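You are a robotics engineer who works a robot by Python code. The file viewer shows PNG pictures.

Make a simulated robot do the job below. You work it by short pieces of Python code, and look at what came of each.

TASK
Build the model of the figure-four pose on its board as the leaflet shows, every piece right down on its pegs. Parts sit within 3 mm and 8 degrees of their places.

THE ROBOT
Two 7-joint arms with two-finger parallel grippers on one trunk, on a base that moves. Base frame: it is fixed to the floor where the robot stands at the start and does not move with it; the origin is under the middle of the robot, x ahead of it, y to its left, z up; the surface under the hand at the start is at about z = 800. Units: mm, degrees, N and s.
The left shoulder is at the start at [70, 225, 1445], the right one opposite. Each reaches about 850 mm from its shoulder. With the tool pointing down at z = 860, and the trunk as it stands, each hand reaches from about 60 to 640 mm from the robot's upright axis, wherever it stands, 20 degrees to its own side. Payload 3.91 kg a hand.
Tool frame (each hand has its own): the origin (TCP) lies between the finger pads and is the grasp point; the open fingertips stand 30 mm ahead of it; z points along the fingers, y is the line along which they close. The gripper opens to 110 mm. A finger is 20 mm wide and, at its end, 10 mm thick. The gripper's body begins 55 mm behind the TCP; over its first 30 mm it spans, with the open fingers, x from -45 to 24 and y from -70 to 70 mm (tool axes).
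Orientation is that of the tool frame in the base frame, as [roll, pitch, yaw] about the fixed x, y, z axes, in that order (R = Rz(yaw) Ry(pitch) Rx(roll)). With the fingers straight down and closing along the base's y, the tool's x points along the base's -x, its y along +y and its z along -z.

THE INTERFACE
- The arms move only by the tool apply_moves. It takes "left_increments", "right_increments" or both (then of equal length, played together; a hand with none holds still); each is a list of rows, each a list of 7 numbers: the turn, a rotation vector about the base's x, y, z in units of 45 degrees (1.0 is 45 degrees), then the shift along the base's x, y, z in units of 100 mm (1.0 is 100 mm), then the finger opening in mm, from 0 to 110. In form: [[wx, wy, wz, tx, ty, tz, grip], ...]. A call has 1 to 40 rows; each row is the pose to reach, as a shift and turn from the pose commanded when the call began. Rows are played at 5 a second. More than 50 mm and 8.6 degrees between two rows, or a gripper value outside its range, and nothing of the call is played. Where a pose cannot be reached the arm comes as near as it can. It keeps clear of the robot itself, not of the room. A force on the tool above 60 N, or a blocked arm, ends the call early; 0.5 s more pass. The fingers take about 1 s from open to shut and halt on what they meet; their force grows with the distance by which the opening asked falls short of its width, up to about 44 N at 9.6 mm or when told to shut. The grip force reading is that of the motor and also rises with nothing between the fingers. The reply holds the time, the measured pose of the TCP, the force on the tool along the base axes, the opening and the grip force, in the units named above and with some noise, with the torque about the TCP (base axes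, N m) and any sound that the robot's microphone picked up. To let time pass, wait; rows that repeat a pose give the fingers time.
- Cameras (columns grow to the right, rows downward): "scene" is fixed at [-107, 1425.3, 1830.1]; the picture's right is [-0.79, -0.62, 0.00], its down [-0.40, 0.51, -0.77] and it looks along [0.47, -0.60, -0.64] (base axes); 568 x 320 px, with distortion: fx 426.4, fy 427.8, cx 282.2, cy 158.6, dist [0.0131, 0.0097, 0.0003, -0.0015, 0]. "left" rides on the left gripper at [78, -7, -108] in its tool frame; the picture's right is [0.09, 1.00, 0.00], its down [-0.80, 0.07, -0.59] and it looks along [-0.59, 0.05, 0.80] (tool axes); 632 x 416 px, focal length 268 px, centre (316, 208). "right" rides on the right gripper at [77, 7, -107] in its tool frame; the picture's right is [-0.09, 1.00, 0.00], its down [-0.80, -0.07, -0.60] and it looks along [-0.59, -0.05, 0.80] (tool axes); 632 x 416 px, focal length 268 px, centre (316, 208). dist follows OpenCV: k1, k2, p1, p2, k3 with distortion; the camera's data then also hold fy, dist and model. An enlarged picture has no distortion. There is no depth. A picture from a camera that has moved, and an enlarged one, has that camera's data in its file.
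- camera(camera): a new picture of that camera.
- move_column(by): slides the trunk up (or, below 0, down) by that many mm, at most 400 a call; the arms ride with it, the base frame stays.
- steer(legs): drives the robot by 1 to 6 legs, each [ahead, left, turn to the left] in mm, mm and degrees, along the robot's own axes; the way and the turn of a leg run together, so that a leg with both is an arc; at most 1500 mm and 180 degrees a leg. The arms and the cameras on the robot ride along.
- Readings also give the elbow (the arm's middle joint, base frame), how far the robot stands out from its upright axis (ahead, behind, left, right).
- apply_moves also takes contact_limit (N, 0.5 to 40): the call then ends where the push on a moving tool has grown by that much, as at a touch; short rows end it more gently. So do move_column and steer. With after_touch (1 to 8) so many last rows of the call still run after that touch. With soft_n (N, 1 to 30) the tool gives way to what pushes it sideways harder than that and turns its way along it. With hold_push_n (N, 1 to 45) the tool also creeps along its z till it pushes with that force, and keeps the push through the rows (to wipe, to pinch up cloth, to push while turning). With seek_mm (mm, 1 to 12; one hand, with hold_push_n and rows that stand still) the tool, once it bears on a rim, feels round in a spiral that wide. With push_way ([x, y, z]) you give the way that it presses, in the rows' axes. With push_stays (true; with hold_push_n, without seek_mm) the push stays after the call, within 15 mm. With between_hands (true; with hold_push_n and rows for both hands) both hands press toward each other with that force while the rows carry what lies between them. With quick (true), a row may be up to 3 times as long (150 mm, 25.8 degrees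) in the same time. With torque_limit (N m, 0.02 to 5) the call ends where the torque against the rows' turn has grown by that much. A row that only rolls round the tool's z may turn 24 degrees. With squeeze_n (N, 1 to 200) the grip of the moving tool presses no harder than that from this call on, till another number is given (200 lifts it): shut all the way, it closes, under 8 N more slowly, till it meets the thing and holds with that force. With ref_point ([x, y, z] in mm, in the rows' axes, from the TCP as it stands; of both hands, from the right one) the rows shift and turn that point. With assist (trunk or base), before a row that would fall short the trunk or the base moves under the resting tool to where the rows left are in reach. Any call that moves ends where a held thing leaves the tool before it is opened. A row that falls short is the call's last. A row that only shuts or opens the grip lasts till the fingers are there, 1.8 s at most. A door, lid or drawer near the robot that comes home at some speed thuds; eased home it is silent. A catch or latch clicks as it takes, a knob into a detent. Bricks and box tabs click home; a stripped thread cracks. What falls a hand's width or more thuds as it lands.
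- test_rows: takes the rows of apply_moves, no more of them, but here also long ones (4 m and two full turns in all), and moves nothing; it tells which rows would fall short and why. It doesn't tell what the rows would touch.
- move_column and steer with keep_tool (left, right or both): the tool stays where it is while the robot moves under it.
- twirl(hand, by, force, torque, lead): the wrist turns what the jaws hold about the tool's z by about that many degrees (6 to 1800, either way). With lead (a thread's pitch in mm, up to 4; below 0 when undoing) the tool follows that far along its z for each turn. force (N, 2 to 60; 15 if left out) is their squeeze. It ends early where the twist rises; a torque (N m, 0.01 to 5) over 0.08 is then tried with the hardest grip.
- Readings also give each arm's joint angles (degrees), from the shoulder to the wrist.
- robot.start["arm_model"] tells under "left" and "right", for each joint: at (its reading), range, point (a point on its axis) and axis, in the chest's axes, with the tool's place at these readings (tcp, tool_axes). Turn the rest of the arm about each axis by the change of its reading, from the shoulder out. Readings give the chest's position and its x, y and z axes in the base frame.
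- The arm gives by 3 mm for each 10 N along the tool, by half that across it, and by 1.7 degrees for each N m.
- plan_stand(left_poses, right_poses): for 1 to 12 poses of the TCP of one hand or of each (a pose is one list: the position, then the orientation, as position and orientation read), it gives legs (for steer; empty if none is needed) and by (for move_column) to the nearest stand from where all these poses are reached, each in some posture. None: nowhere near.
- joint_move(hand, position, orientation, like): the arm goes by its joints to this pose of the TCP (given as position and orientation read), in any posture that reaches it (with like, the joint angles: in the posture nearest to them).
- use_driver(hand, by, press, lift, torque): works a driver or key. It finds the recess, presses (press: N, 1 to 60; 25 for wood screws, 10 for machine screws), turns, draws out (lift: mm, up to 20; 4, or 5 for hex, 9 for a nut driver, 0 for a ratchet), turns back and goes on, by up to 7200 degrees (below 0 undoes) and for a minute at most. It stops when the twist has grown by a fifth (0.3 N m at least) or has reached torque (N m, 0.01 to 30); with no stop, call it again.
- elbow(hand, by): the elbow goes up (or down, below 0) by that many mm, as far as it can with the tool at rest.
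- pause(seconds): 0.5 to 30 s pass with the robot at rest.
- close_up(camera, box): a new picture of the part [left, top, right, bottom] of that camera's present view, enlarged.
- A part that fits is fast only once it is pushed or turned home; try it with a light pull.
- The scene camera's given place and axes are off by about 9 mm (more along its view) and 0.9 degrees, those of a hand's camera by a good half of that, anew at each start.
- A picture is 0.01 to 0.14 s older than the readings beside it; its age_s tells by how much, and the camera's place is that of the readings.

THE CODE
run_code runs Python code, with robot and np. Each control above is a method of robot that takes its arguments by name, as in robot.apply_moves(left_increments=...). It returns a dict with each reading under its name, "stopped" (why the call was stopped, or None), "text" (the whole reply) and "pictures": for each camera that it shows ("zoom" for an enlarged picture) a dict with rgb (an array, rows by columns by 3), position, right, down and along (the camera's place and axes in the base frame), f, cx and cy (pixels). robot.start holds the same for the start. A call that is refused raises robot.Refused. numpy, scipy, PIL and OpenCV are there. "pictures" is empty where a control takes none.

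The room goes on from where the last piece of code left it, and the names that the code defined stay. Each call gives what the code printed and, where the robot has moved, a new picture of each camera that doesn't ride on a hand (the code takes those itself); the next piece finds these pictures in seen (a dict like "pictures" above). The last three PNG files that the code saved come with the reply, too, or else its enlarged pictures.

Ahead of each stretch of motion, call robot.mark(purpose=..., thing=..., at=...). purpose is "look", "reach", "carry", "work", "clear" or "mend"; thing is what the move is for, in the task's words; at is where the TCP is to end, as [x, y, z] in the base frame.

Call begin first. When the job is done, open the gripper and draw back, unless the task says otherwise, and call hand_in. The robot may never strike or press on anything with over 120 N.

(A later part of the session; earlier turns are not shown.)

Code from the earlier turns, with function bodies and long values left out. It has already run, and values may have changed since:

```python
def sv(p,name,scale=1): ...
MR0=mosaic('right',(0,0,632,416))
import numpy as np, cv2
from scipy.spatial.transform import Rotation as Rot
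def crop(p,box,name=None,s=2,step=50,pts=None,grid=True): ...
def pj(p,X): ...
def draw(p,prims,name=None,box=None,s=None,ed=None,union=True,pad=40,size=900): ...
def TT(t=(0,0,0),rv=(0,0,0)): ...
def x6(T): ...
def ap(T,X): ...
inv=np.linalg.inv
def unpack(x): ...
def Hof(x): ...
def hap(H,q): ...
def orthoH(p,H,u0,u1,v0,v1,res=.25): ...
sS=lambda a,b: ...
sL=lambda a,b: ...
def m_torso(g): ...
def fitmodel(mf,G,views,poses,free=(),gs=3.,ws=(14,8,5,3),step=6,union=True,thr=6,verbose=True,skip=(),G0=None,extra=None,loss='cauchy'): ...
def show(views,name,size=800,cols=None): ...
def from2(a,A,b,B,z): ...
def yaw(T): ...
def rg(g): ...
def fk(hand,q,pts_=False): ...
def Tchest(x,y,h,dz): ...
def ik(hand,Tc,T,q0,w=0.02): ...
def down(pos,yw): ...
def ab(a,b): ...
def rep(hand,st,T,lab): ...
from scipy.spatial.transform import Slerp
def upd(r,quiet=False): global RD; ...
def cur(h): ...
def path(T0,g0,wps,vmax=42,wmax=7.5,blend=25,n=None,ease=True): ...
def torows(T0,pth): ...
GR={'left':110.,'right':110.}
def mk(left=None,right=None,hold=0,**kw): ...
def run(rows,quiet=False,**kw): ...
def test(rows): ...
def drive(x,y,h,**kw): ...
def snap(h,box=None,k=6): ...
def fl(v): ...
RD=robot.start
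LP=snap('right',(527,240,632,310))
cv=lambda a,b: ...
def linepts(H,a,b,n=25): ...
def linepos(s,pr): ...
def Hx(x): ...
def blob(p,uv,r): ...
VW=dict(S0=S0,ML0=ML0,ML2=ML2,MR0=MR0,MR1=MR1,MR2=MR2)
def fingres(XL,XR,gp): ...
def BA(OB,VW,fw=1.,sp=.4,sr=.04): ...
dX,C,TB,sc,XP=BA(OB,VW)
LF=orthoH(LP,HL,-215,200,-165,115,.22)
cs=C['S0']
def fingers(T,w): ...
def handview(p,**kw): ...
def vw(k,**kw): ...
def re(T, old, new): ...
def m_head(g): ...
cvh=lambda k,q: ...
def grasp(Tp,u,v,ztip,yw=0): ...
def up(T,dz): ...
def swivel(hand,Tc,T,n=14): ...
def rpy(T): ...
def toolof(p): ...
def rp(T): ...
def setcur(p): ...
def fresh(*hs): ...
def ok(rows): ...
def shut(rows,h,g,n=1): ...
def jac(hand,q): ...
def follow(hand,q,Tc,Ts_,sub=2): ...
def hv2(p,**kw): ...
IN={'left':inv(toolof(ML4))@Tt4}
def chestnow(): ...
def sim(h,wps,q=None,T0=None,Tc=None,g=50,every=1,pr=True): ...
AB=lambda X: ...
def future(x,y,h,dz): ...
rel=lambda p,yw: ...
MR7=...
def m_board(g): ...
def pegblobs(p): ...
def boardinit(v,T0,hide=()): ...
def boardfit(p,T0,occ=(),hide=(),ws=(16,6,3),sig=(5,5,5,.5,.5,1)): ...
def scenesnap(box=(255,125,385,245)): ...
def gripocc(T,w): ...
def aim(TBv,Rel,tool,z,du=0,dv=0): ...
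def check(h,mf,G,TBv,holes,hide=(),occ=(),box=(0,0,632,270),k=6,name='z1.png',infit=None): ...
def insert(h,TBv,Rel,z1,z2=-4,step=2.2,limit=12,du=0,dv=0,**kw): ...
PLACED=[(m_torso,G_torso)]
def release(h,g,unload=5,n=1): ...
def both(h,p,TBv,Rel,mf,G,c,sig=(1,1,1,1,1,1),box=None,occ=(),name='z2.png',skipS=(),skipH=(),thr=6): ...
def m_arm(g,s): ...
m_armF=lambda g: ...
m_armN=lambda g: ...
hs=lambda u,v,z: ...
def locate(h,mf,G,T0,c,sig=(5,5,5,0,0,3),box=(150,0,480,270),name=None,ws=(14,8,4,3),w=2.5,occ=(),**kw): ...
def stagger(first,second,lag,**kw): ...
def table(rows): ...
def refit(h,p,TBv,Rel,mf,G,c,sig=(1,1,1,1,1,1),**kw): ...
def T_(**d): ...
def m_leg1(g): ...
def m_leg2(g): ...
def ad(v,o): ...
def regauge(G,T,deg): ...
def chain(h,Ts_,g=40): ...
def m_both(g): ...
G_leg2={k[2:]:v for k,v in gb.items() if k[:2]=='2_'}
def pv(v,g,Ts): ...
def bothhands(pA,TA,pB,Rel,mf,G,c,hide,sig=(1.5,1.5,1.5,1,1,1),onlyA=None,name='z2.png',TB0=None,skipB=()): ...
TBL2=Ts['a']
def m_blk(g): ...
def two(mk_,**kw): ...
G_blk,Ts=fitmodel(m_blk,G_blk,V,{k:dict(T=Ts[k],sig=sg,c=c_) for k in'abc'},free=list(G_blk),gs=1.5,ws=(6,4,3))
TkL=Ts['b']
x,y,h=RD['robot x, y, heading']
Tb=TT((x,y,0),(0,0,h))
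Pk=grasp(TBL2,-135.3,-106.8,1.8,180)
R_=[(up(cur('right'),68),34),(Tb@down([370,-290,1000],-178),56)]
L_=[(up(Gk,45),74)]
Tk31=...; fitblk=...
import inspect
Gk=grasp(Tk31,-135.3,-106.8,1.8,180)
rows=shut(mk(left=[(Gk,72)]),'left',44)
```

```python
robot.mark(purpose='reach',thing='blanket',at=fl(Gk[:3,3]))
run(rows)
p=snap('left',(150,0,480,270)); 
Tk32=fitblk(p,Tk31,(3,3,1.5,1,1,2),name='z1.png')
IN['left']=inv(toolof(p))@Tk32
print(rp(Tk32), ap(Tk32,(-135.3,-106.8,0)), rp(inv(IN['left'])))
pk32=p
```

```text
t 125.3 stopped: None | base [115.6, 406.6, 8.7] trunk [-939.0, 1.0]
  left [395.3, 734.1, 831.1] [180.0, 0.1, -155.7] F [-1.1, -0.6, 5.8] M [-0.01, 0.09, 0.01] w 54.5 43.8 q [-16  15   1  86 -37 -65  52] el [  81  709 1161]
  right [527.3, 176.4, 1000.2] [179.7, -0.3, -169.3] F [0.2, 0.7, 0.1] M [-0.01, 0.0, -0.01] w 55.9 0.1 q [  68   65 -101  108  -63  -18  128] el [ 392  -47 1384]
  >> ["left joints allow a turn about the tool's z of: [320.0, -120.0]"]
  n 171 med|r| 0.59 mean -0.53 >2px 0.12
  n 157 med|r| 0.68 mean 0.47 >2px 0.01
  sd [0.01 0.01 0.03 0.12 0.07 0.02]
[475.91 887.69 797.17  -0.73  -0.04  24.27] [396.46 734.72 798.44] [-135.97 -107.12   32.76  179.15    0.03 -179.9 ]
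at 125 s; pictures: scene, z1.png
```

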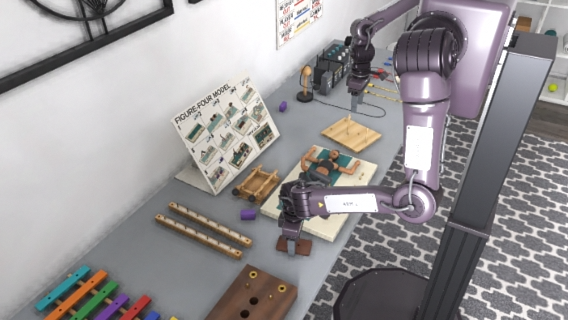

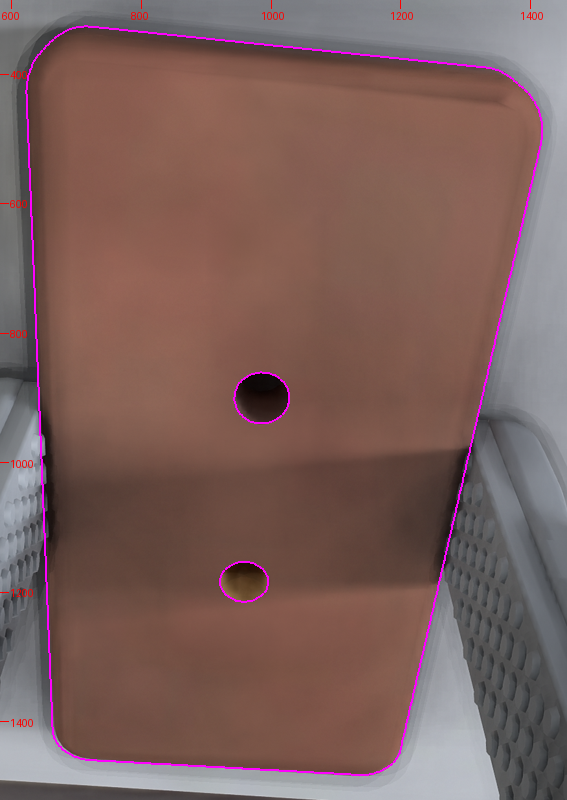

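```python
Pk=TBL2@inv(IN['left']); print(rp(Pk))
T0=cur('left')
def slerpT(A,B,t):
    T=np.eye(4); T[:3,3]=A[:3,3]*(1-t)+B[:3,3]*t; T[:3,:3]=Slerp([0,1],Rot.from_matrix([A[:3,:3],B[:3,:3]]))(t).as_matrix(); return T
W1=up(T0,45); W2=up(slerpT(T0,Pk,.3),66); W3=up(slerpT(T0,Pk,.92),56); W4=up(Pk,33)
for W in (W1,W2,W3,W4): print(rp(W))
rows=mk(left=[(W1,44),(W2,44),(W3,44),(W4,44)]); ok(rows); table(rows)
```

```text
[371.65 586.89 855.34 179.19  -0.15  99.14]
[ 395.3  734.1  876.1 -180.     0.1 -155.7]
[388.2  689.94 904.37 179.73   0.2  172.75]
[373.54 598.67 909.4  179.22  -0.08 107.55]
[371.65 586.89 888.34 179.19  -0.15  99.14]
20 rows: every row is in reach
1 [[395, 734, 838]]
2 [[395, 734, 856]]
3 [[395, 731, 876]]
4 [[393, 722, 884]]
5 [[392, 713, 890]]
6 [[390, 703, 896]]
7 [[389, 694, 902]]
8 [[387, 685, 905]]
9 [[386, 675, 905]]
10 [[384, 666, 906]]
11 [[383, 657, 906]]
12 [[381, 647, 907]]
13 [[380, 638, 907]]
14 [[378, 629, 908]]
15 [[377, 619, 908]]
16 [[375, 610, 909]]
17 [[374, 601, 908]]
18 [[373, 593, 899]]
19 [[372, 588, 891]]
20 [[372, 587, 888]]
at 125 s; pictures: scene
```

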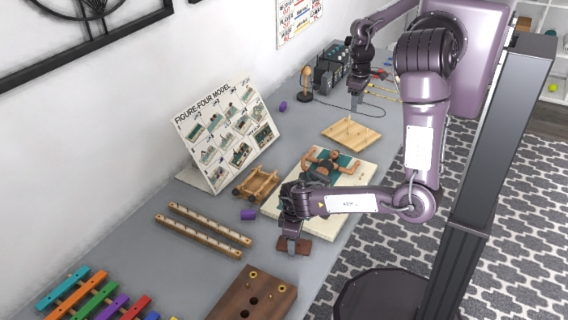

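```python
robot.mark(purpose='carry',thing='blanket',at=fl(Pk[:3,3]))
run(rows)
hid=('t1','t2','hd1','hd2','shF','handF','shN','handN','hipF','foot','hipN')
HK=[(-121.3,-106.8,0),(-149.3,-106.8,0)]
p33,TB33,Rel=check('left',m_blk,G_blk,TBL2,HK,hide=hid,occ=PLACED,box=(0,0,632,300))
print(rp(TB33))
```

```text
t 129.7 stopped: None | base [115.6, 406.6, 8.7] trunk [-939.0, 1.0]
  left [371.7, 589.3, 884.6] [179.3, 0.1, 99.1] F [-0.6, -0.3, -1.0] M [0.01, -0.03, 0.01] w 54.5 44.0 q [ -6  30 -36 101 -57 -66   6] el [ 114  781 1179]
  right [527.5, 176.6, 1000.4] [179.8, -0.3, -169.3] F [0.6, -0.1, 0.1] M [-0.03, -0.02, -0.02] w 55.9 0.0 q [  68   65 -100  108  -63  -18  128] el [ 388  -44 1388]
  >> ["left joints allow a turn about the tool's z of: [250.0, -250.0]"]
  n 96 med|r| 0.06 mean -0.00 >2px 0.00
  sd [0.05 0.09 0.36 0.1  0.05 0.02]
part in board [-3.94  2.07 30.02  0.1  -0.25  0.02] 
 hole offsets [array([-3.91,  2.03, 29.28]), array([-3.91,  2.03, 29.16])]
[499.37 467.01 824.06  -0.18   0.19 -81.04]
at 130 s; pictures: scene, z1.png
```

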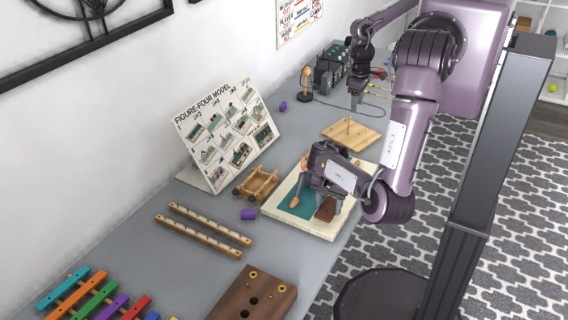

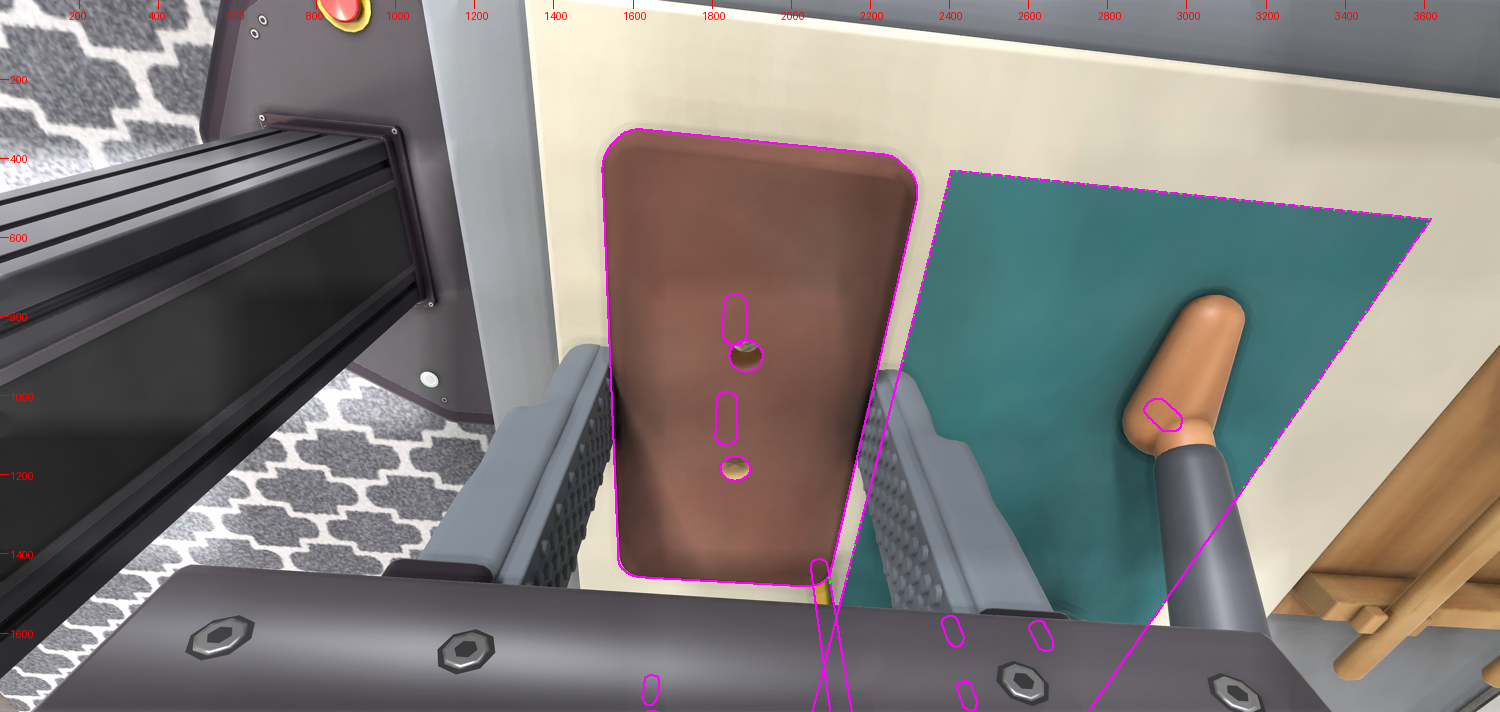

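```python
A=aim(TB33,Rel,cur('left'),23.5)
rows=mk(left=[(A,44)],n=2,hold=1); 
if ok(rows): run(rows)
p34,TB34,Rel=check('left',m_blk,G_blk,TB33,HK,hide=hid,occ=PLACED,box=(0,0,632,300))
print(rp(TB34))
```

```text
3 rows: every row is in reach
t 130.6 stopped: None | base [115.6, 406.6, 8.7] trunk [-939.0, 1.0]
  left [368.7, 583.8, 881.3] [179.2, -0.6, 99.0] F [0.4, 0.1, -0.3] M [-0.02, -0.02, -0.01] w 54.5 44.2 q [ -5  30 -38 100 -54 -66   6] el [ 120  779 1179]
  right [527.6, 176.7, 1000.4] [179.8, -0.3, -169.3] F [-0.4, -0.8, -0.4] M [0.01, 0.01, -0.04] w 55.9 0.0 q [  68   65 -100  108  -63  -18  128] el [ 388  -44 1388]
  >> ["left joints allow a turn about the tool's z of: [250.0, -250.0]"]
  n 102 med|r| 0.04 mean -0.01 >2px 0.00
  sd [0.04 0.05 0.2  0.06 0.05 0.02]
part in board [-0.37  0.02 23.64  0.17  0.41  0.03] 
 hole offsets [array([-0.31, -0.04, 24.2 ]), array([-0.31, -0.06, 24.4 ])]
[498.47 466.57 822.64  -0.15   0.22 -80.95]
at 131 s; pictures: scene, z1.png
```

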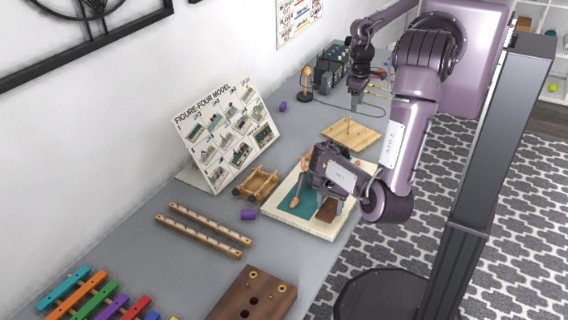

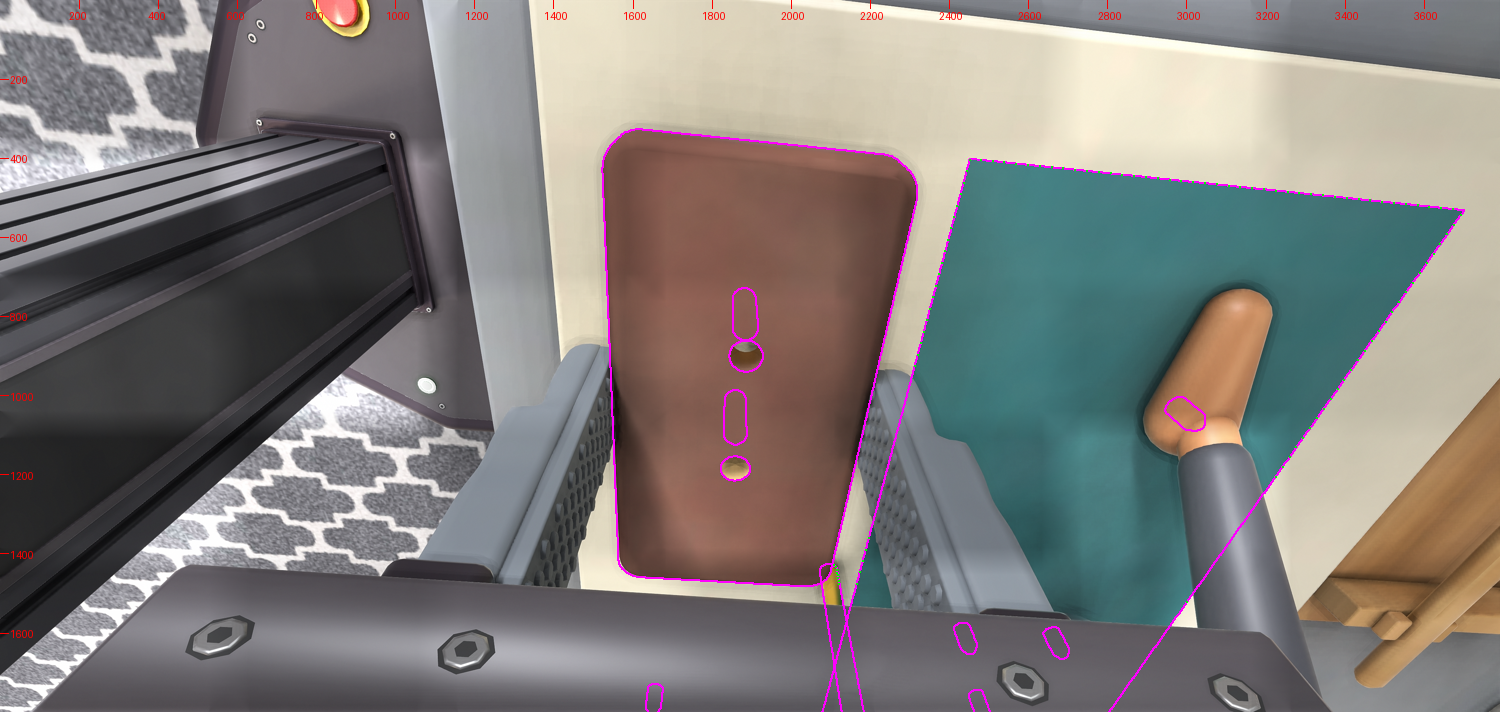

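```python
robot.mark(purpose='work',thing='blanket',at=fl(aim(TB34,Rel,cur('left'),0)[:3,3]))
insert('left',TB34,Rel,21.5,-5,step=2.6,limit=11)
p35,TB35,Rel=check('left',m_blk,G_blk,TB34,HK,hide=hid,occ=PLACED,box=(0,0,632,300),infit=((1,1,1,2,2,1),(-135.3,-106.8,5)))
print(rp(TB35))
```

```text
t 133.2 stopped: None | base [115.6, 406.6, 8.7] trunk [-939.0, 1.0]
  left [370.7, 583.7, 854.9] [179.8, 0.0, 99.0] F [-1.3, 0.6, 8.6] M [-0.04, 0.29, -0.01] w 54.5 44.0 q [ -3  31 -42  95 -48 -62   2] el [ 126  782 1178]
  right [527.1, 176.3, 1000.4] [179.8, -0.3, -169.3] F [0.2, 0.2, 0.2] M [0.02, 0.02, -0.03] w 55.9 0.1 q [  68   65 -100  108  -63  -18  128] el [ 388  -44 1388]
  >> ["left joints allow a turn about the tool's z of: [250.0, -210.0]"]
  n 170 med|r| 0.10 mean -0.05 >2px 0.03
  sd [0.01 0.01 0.04 0.24 0.07 0.02]
in-hand change [-0.13  0.25 -0.17  0.47  0.24  0.07]
  n 81 med|r| 0.04 mean 0.00 >2px 0.00
  sd [0.21 0.46 1.43 0.38 0.1  0.06]
part in board [ 0.78  0.49 -1.48 -0.43 -0.25 -0.06] 
 hole offsets [array([ 0.66,  0.63, -1.21]), array([ 0.66,  0.66, -1.33])]
[497.35 467.41 822.17  -0.09   0.18 -80.98]
at 133 s; pictures: scene, z1.png
```

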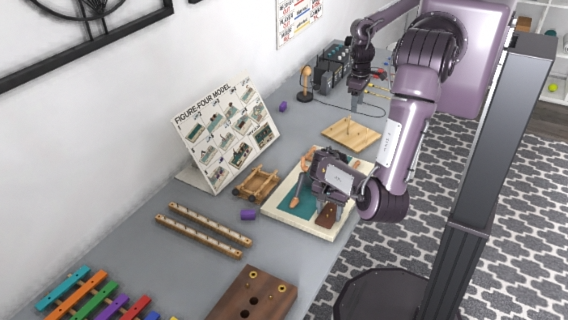

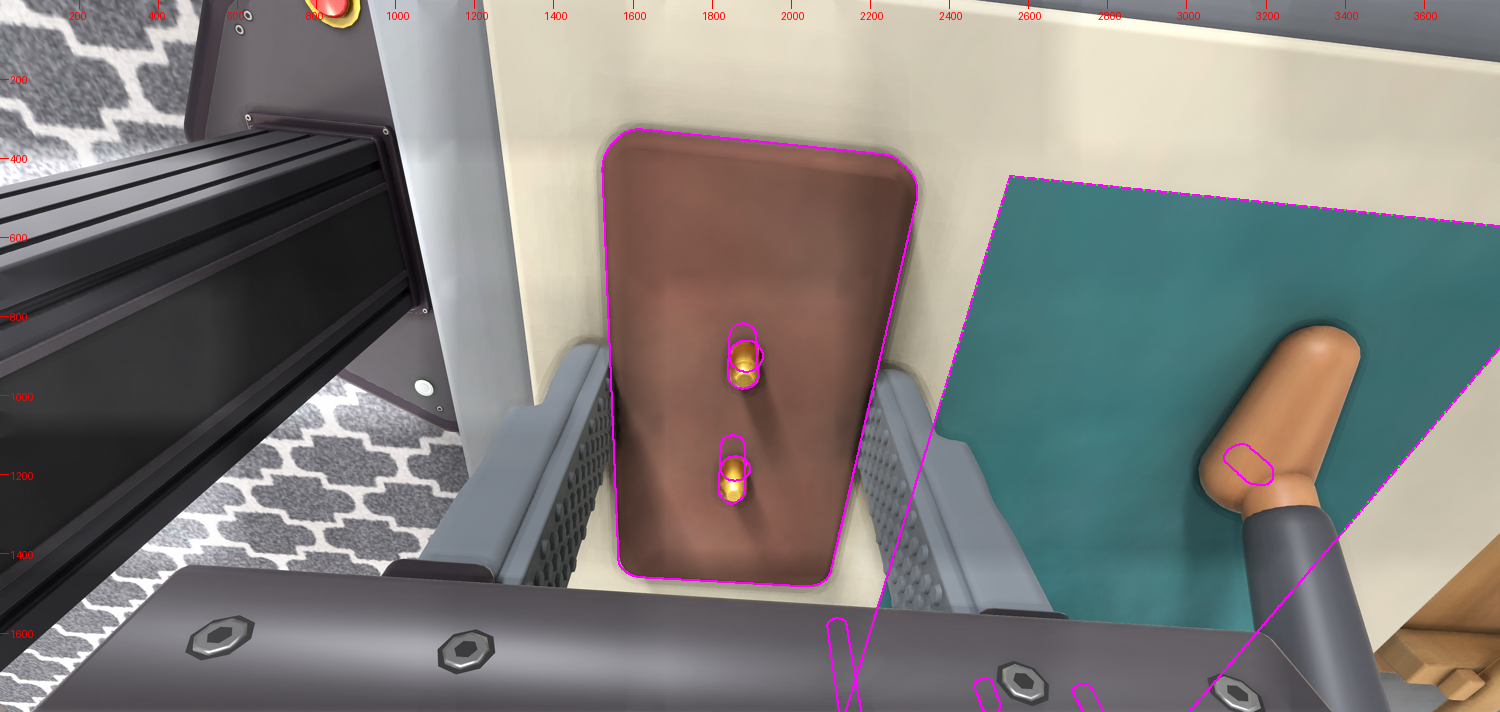

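```python
import inspect
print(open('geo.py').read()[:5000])
for k in ['LP','LF','MR0','MR7','ML7','ML24','S0','cs']: print(k,globals()[k]['rgb'].shape)
sv(LP,'z1.png',1600/LP['rgb'].shape[1]); sv(MR7,'z2.png',1600/MR7['rgb'].shape[1]); sv(MR0,'z3.png',1600/MR0['rgb'].shape[1])
```

```text
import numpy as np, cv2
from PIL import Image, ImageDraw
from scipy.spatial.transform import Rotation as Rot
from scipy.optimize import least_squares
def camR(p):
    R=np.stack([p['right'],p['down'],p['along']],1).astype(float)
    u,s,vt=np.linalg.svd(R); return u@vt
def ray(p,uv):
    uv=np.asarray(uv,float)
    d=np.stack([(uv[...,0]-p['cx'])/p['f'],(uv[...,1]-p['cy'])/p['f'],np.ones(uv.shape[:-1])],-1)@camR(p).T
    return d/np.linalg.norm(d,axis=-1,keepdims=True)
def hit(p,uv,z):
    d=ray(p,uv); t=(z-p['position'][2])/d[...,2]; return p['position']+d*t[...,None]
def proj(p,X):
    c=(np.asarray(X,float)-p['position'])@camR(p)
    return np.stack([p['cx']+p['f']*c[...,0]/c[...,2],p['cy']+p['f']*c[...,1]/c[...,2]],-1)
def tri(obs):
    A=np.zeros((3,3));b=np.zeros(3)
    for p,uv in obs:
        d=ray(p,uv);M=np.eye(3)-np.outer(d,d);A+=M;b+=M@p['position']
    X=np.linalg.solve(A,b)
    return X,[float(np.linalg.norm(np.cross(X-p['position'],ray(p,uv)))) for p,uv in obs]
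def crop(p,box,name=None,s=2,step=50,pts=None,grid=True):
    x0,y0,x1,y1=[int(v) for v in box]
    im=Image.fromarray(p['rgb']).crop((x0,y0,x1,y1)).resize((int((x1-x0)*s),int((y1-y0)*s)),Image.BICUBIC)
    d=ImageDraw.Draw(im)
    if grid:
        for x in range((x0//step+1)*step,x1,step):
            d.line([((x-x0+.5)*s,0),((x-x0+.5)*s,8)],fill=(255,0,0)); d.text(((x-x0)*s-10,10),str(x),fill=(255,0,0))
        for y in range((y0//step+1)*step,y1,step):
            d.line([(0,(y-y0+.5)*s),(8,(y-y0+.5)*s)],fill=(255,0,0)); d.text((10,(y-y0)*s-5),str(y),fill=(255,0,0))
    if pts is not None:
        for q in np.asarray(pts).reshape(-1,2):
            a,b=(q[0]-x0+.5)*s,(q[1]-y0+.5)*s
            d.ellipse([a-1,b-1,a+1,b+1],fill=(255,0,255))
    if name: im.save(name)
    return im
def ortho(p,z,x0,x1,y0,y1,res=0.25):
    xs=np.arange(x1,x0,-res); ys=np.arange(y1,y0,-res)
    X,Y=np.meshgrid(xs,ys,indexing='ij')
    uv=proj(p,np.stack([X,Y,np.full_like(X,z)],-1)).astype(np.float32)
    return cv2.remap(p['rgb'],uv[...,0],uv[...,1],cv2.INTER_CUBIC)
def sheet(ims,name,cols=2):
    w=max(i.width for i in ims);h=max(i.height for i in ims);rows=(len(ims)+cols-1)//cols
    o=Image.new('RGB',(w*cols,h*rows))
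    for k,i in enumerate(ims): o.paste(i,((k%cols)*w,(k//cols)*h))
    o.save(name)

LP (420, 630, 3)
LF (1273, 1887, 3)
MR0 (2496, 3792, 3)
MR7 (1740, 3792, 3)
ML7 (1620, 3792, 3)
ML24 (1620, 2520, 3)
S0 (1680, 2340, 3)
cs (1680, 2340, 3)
at 133 s; pictures: z1.png, z2.png, z3.png
```

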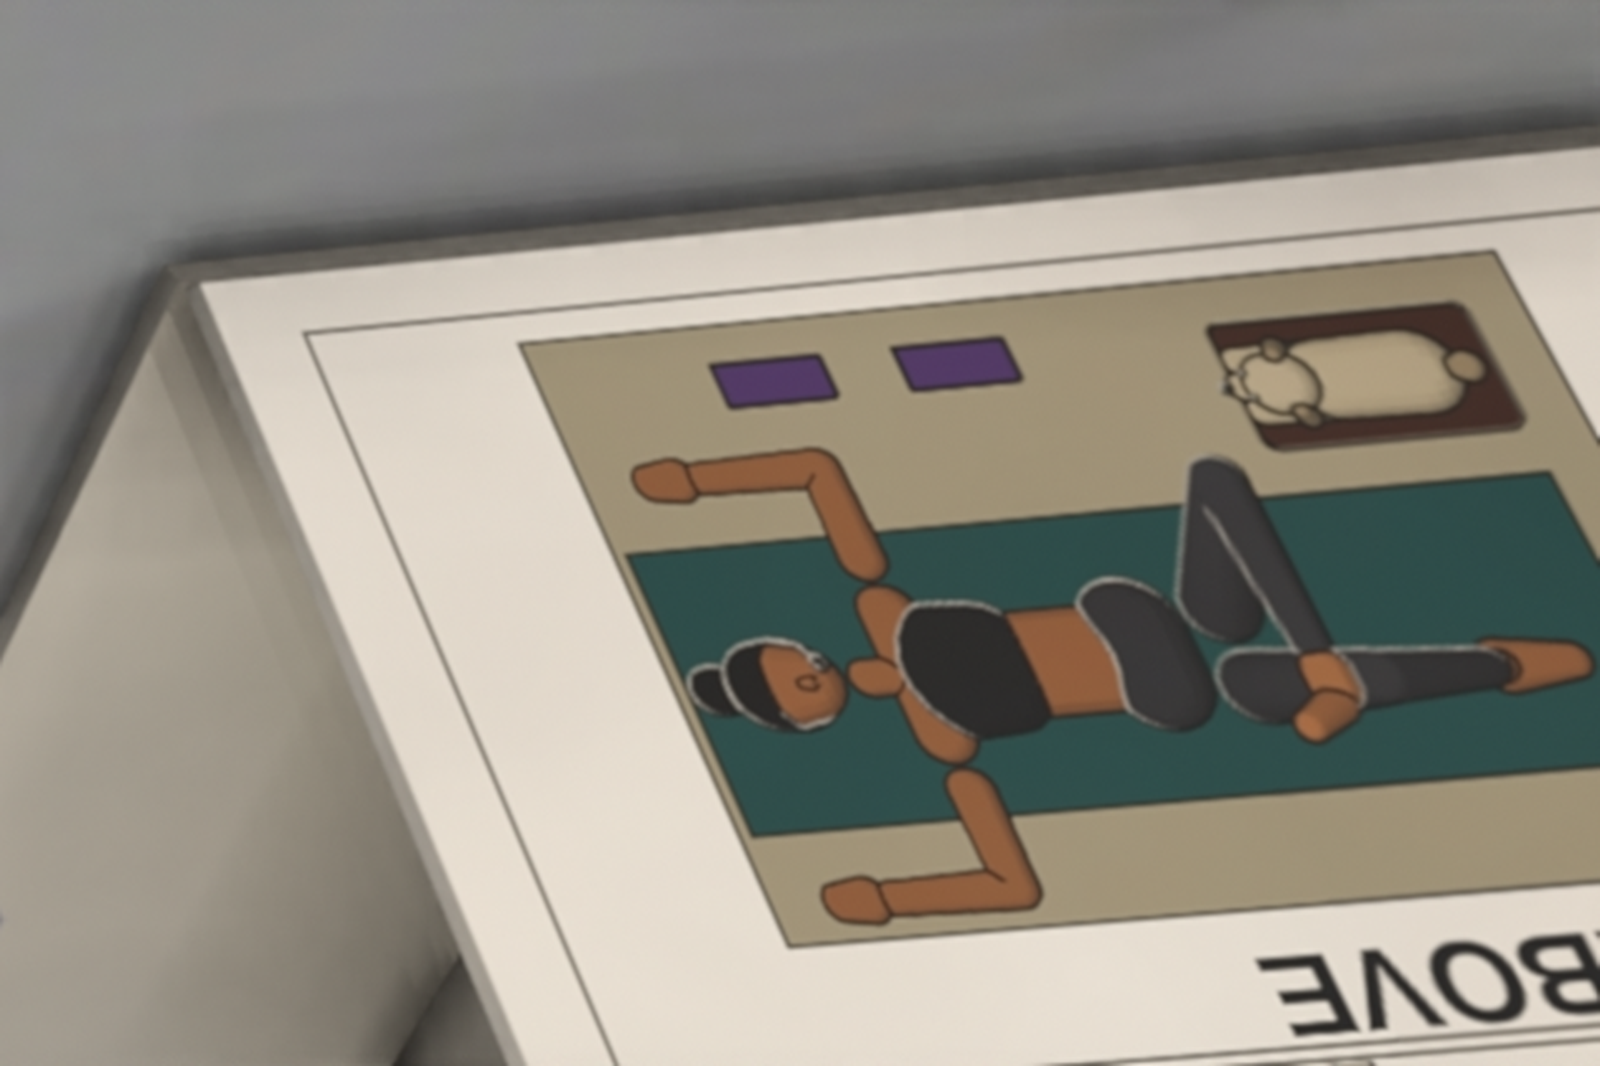

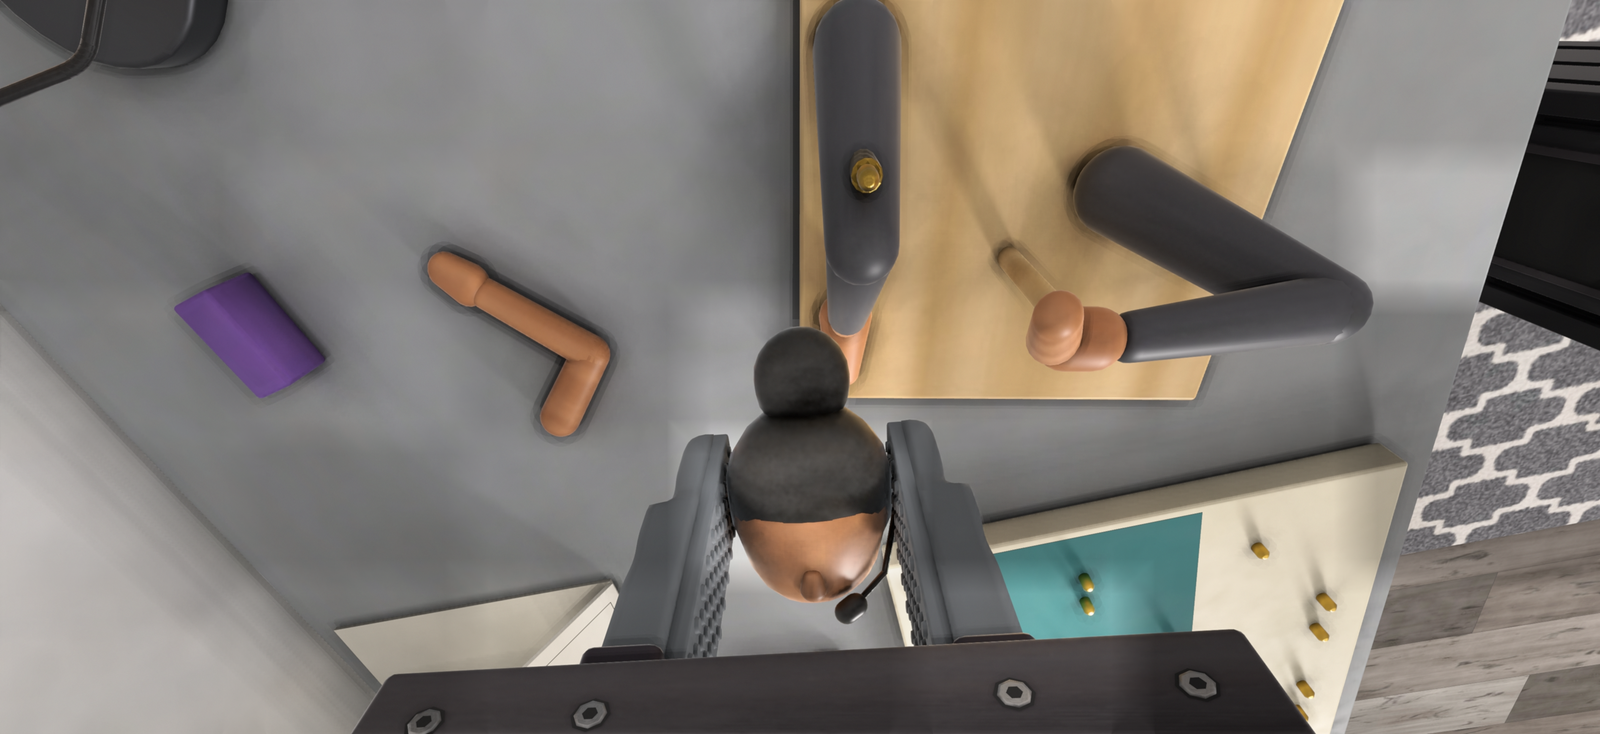

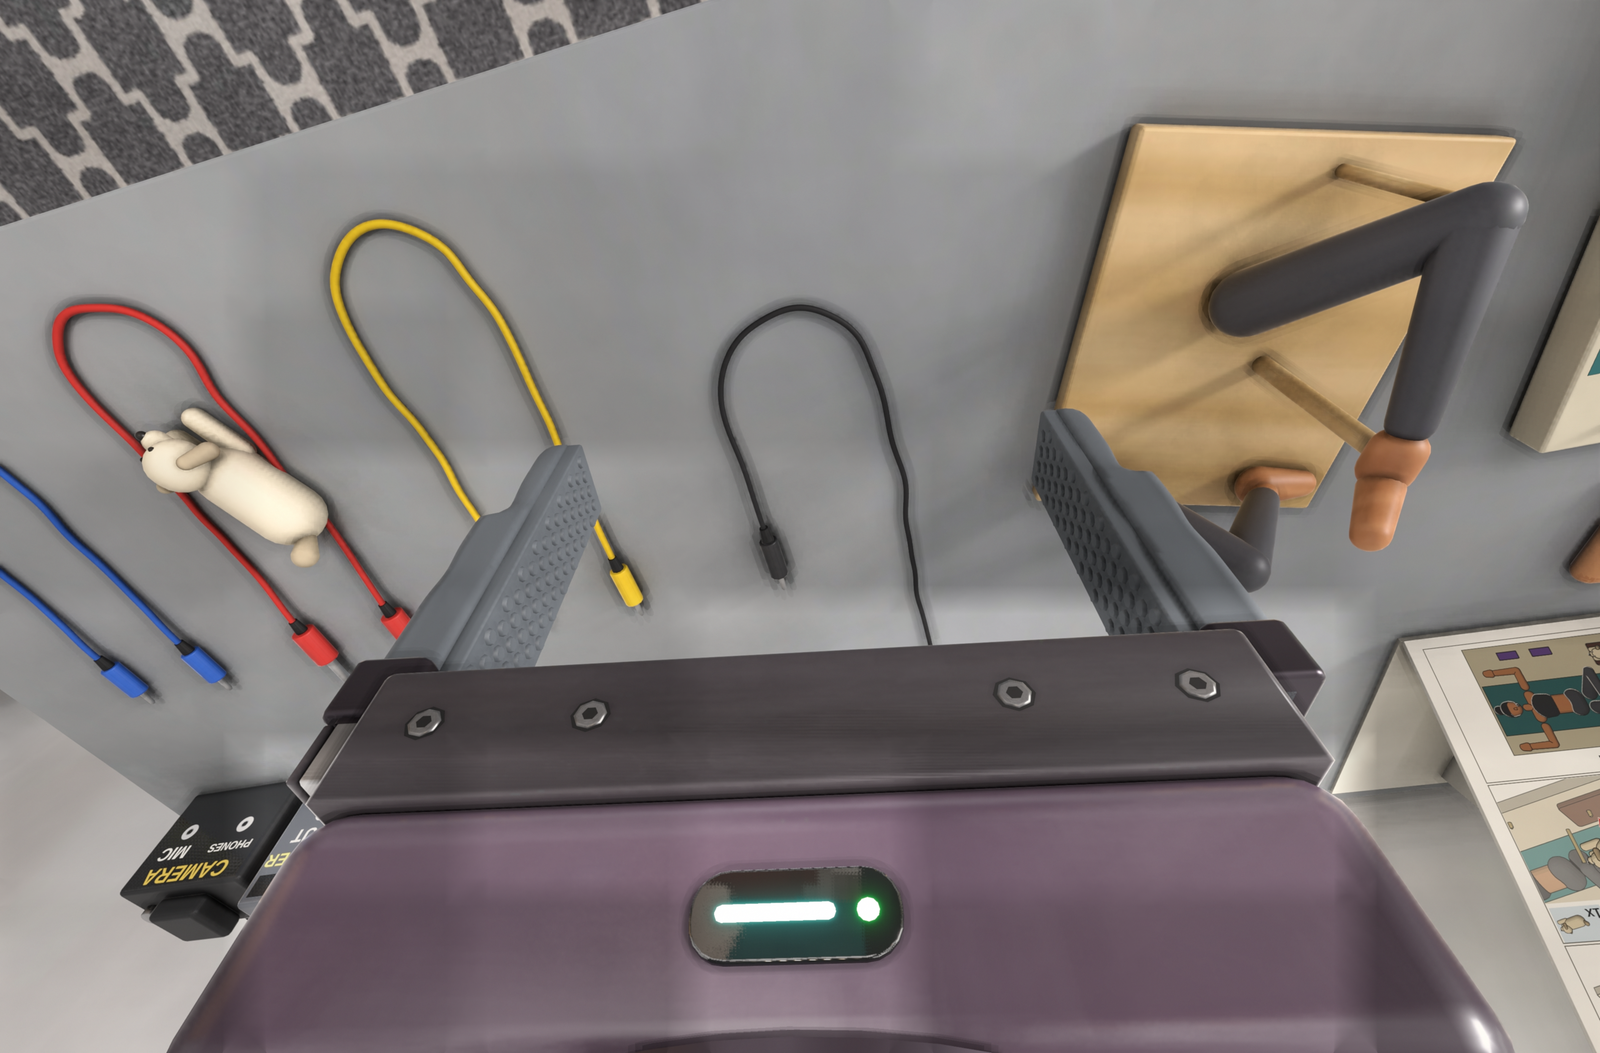

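```python
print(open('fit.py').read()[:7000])
print(list(C.keys()), list(VW.keys()))
a=crop(MR0,(250,900,850,1400),s=1.6,step=50); 
print(pj(C['MR1'],np.array([[609,-397,815],[549,-413,830]])), pj(cs,np.array([[609,-397,815],[549,-413,830]])), pj(C['MR0'],np.array([[609,-397,815],[549,-413,830]])))
a.save('z1.png')
sv(LF,'z2.png',1.0)
```

```text
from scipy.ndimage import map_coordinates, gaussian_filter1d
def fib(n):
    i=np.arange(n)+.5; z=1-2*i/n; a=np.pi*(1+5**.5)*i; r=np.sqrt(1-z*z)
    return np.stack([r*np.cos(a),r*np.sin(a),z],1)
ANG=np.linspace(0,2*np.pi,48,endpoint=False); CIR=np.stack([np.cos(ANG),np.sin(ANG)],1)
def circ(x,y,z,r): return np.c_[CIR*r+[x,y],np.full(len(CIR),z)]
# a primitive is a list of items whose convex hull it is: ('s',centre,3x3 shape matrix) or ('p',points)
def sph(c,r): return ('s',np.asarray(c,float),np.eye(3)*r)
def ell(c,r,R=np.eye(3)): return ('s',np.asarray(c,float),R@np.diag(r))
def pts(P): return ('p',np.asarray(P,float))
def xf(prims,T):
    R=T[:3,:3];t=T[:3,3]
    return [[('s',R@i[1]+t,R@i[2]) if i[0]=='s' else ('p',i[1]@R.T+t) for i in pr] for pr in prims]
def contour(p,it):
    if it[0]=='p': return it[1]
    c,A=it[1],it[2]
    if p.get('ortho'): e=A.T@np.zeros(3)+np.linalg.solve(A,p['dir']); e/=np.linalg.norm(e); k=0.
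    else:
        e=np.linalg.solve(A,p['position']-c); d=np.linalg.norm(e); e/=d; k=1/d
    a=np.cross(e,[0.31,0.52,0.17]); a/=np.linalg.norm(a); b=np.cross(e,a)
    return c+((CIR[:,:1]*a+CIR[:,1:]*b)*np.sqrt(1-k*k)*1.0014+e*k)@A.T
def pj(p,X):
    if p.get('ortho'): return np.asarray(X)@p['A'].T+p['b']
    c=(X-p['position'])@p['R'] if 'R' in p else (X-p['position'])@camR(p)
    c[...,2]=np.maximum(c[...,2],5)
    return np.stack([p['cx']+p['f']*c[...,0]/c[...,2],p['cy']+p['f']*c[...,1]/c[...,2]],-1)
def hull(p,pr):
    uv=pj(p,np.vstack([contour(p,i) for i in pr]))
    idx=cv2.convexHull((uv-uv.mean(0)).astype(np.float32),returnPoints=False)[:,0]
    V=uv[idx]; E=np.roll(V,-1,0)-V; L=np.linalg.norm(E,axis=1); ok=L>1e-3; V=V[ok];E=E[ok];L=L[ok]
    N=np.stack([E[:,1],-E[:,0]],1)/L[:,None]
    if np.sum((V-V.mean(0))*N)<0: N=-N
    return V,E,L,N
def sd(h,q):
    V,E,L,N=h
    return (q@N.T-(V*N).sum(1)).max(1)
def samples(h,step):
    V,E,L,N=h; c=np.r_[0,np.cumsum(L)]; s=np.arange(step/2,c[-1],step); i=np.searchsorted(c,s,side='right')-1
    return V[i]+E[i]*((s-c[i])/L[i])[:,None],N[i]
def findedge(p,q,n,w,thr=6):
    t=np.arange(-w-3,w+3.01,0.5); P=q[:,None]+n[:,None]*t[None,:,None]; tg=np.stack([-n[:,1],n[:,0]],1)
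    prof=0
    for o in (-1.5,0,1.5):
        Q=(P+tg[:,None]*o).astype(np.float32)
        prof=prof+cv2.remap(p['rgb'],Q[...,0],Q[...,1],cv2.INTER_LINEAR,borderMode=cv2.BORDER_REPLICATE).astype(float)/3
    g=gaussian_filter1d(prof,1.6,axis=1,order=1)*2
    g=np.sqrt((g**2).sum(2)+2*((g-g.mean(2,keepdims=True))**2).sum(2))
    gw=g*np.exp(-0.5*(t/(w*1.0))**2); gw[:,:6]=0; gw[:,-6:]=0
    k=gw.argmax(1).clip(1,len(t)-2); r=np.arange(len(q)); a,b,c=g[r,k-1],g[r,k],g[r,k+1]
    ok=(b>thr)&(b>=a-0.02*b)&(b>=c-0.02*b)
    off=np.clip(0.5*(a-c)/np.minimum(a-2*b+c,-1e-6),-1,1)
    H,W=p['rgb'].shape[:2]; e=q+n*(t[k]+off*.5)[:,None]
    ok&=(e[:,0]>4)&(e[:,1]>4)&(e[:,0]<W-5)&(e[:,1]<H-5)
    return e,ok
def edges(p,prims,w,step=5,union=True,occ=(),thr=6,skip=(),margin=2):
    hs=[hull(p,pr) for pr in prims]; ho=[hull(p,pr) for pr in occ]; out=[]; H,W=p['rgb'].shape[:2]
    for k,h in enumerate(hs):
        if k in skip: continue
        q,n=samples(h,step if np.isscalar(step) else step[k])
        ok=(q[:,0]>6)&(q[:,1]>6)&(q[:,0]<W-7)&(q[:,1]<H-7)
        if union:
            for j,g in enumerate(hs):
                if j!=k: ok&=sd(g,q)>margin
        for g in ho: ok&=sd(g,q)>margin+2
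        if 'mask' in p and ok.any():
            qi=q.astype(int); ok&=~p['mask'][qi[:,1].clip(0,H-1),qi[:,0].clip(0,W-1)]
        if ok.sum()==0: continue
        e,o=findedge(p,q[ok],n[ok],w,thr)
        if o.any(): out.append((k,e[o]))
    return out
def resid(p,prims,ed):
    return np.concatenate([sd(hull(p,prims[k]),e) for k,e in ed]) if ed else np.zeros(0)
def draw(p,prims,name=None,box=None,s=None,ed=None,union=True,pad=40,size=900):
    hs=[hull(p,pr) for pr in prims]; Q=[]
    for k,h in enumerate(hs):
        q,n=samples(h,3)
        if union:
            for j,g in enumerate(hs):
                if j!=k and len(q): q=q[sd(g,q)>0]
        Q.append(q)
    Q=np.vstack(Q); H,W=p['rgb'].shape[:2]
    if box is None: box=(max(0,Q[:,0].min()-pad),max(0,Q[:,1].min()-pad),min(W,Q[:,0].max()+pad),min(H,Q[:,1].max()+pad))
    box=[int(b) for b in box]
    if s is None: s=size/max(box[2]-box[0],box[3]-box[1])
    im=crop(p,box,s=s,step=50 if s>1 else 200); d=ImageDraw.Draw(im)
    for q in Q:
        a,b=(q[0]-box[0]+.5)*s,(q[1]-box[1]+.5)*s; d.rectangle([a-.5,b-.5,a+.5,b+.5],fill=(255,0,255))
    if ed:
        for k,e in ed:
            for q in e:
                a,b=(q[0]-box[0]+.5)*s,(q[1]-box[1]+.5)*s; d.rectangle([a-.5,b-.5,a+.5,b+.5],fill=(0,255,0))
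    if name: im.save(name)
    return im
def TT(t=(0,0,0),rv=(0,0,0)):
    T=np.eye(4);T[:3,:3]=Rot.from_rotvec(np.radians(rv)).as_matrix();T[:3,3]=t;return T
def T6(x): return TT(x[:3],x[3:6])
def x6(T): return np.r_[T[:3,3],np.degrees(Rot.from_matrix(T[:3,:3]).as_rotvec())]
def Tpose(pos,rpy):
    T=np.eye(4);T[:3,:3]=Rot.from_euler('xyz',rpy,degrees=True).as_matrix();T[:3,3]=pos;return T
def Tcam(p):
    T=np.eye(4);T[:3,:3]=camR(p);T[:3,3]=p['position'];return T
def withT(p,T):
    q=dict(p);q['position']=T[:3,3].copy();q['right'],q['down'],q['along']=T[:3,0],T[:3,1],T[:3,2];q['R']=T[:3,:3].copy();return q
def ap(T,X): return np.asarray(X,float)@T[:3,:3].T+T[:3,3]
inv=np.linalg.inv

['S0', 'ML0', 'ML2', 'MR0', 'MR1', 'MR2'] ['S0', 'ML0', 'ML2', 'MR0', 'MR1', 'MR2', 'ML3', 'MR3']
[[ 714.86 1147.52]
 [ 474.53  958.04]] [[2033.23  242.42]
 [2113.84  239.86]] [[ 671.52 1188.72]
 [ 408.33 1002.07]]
at 133 s; pictures: z1.png, z2.png
```

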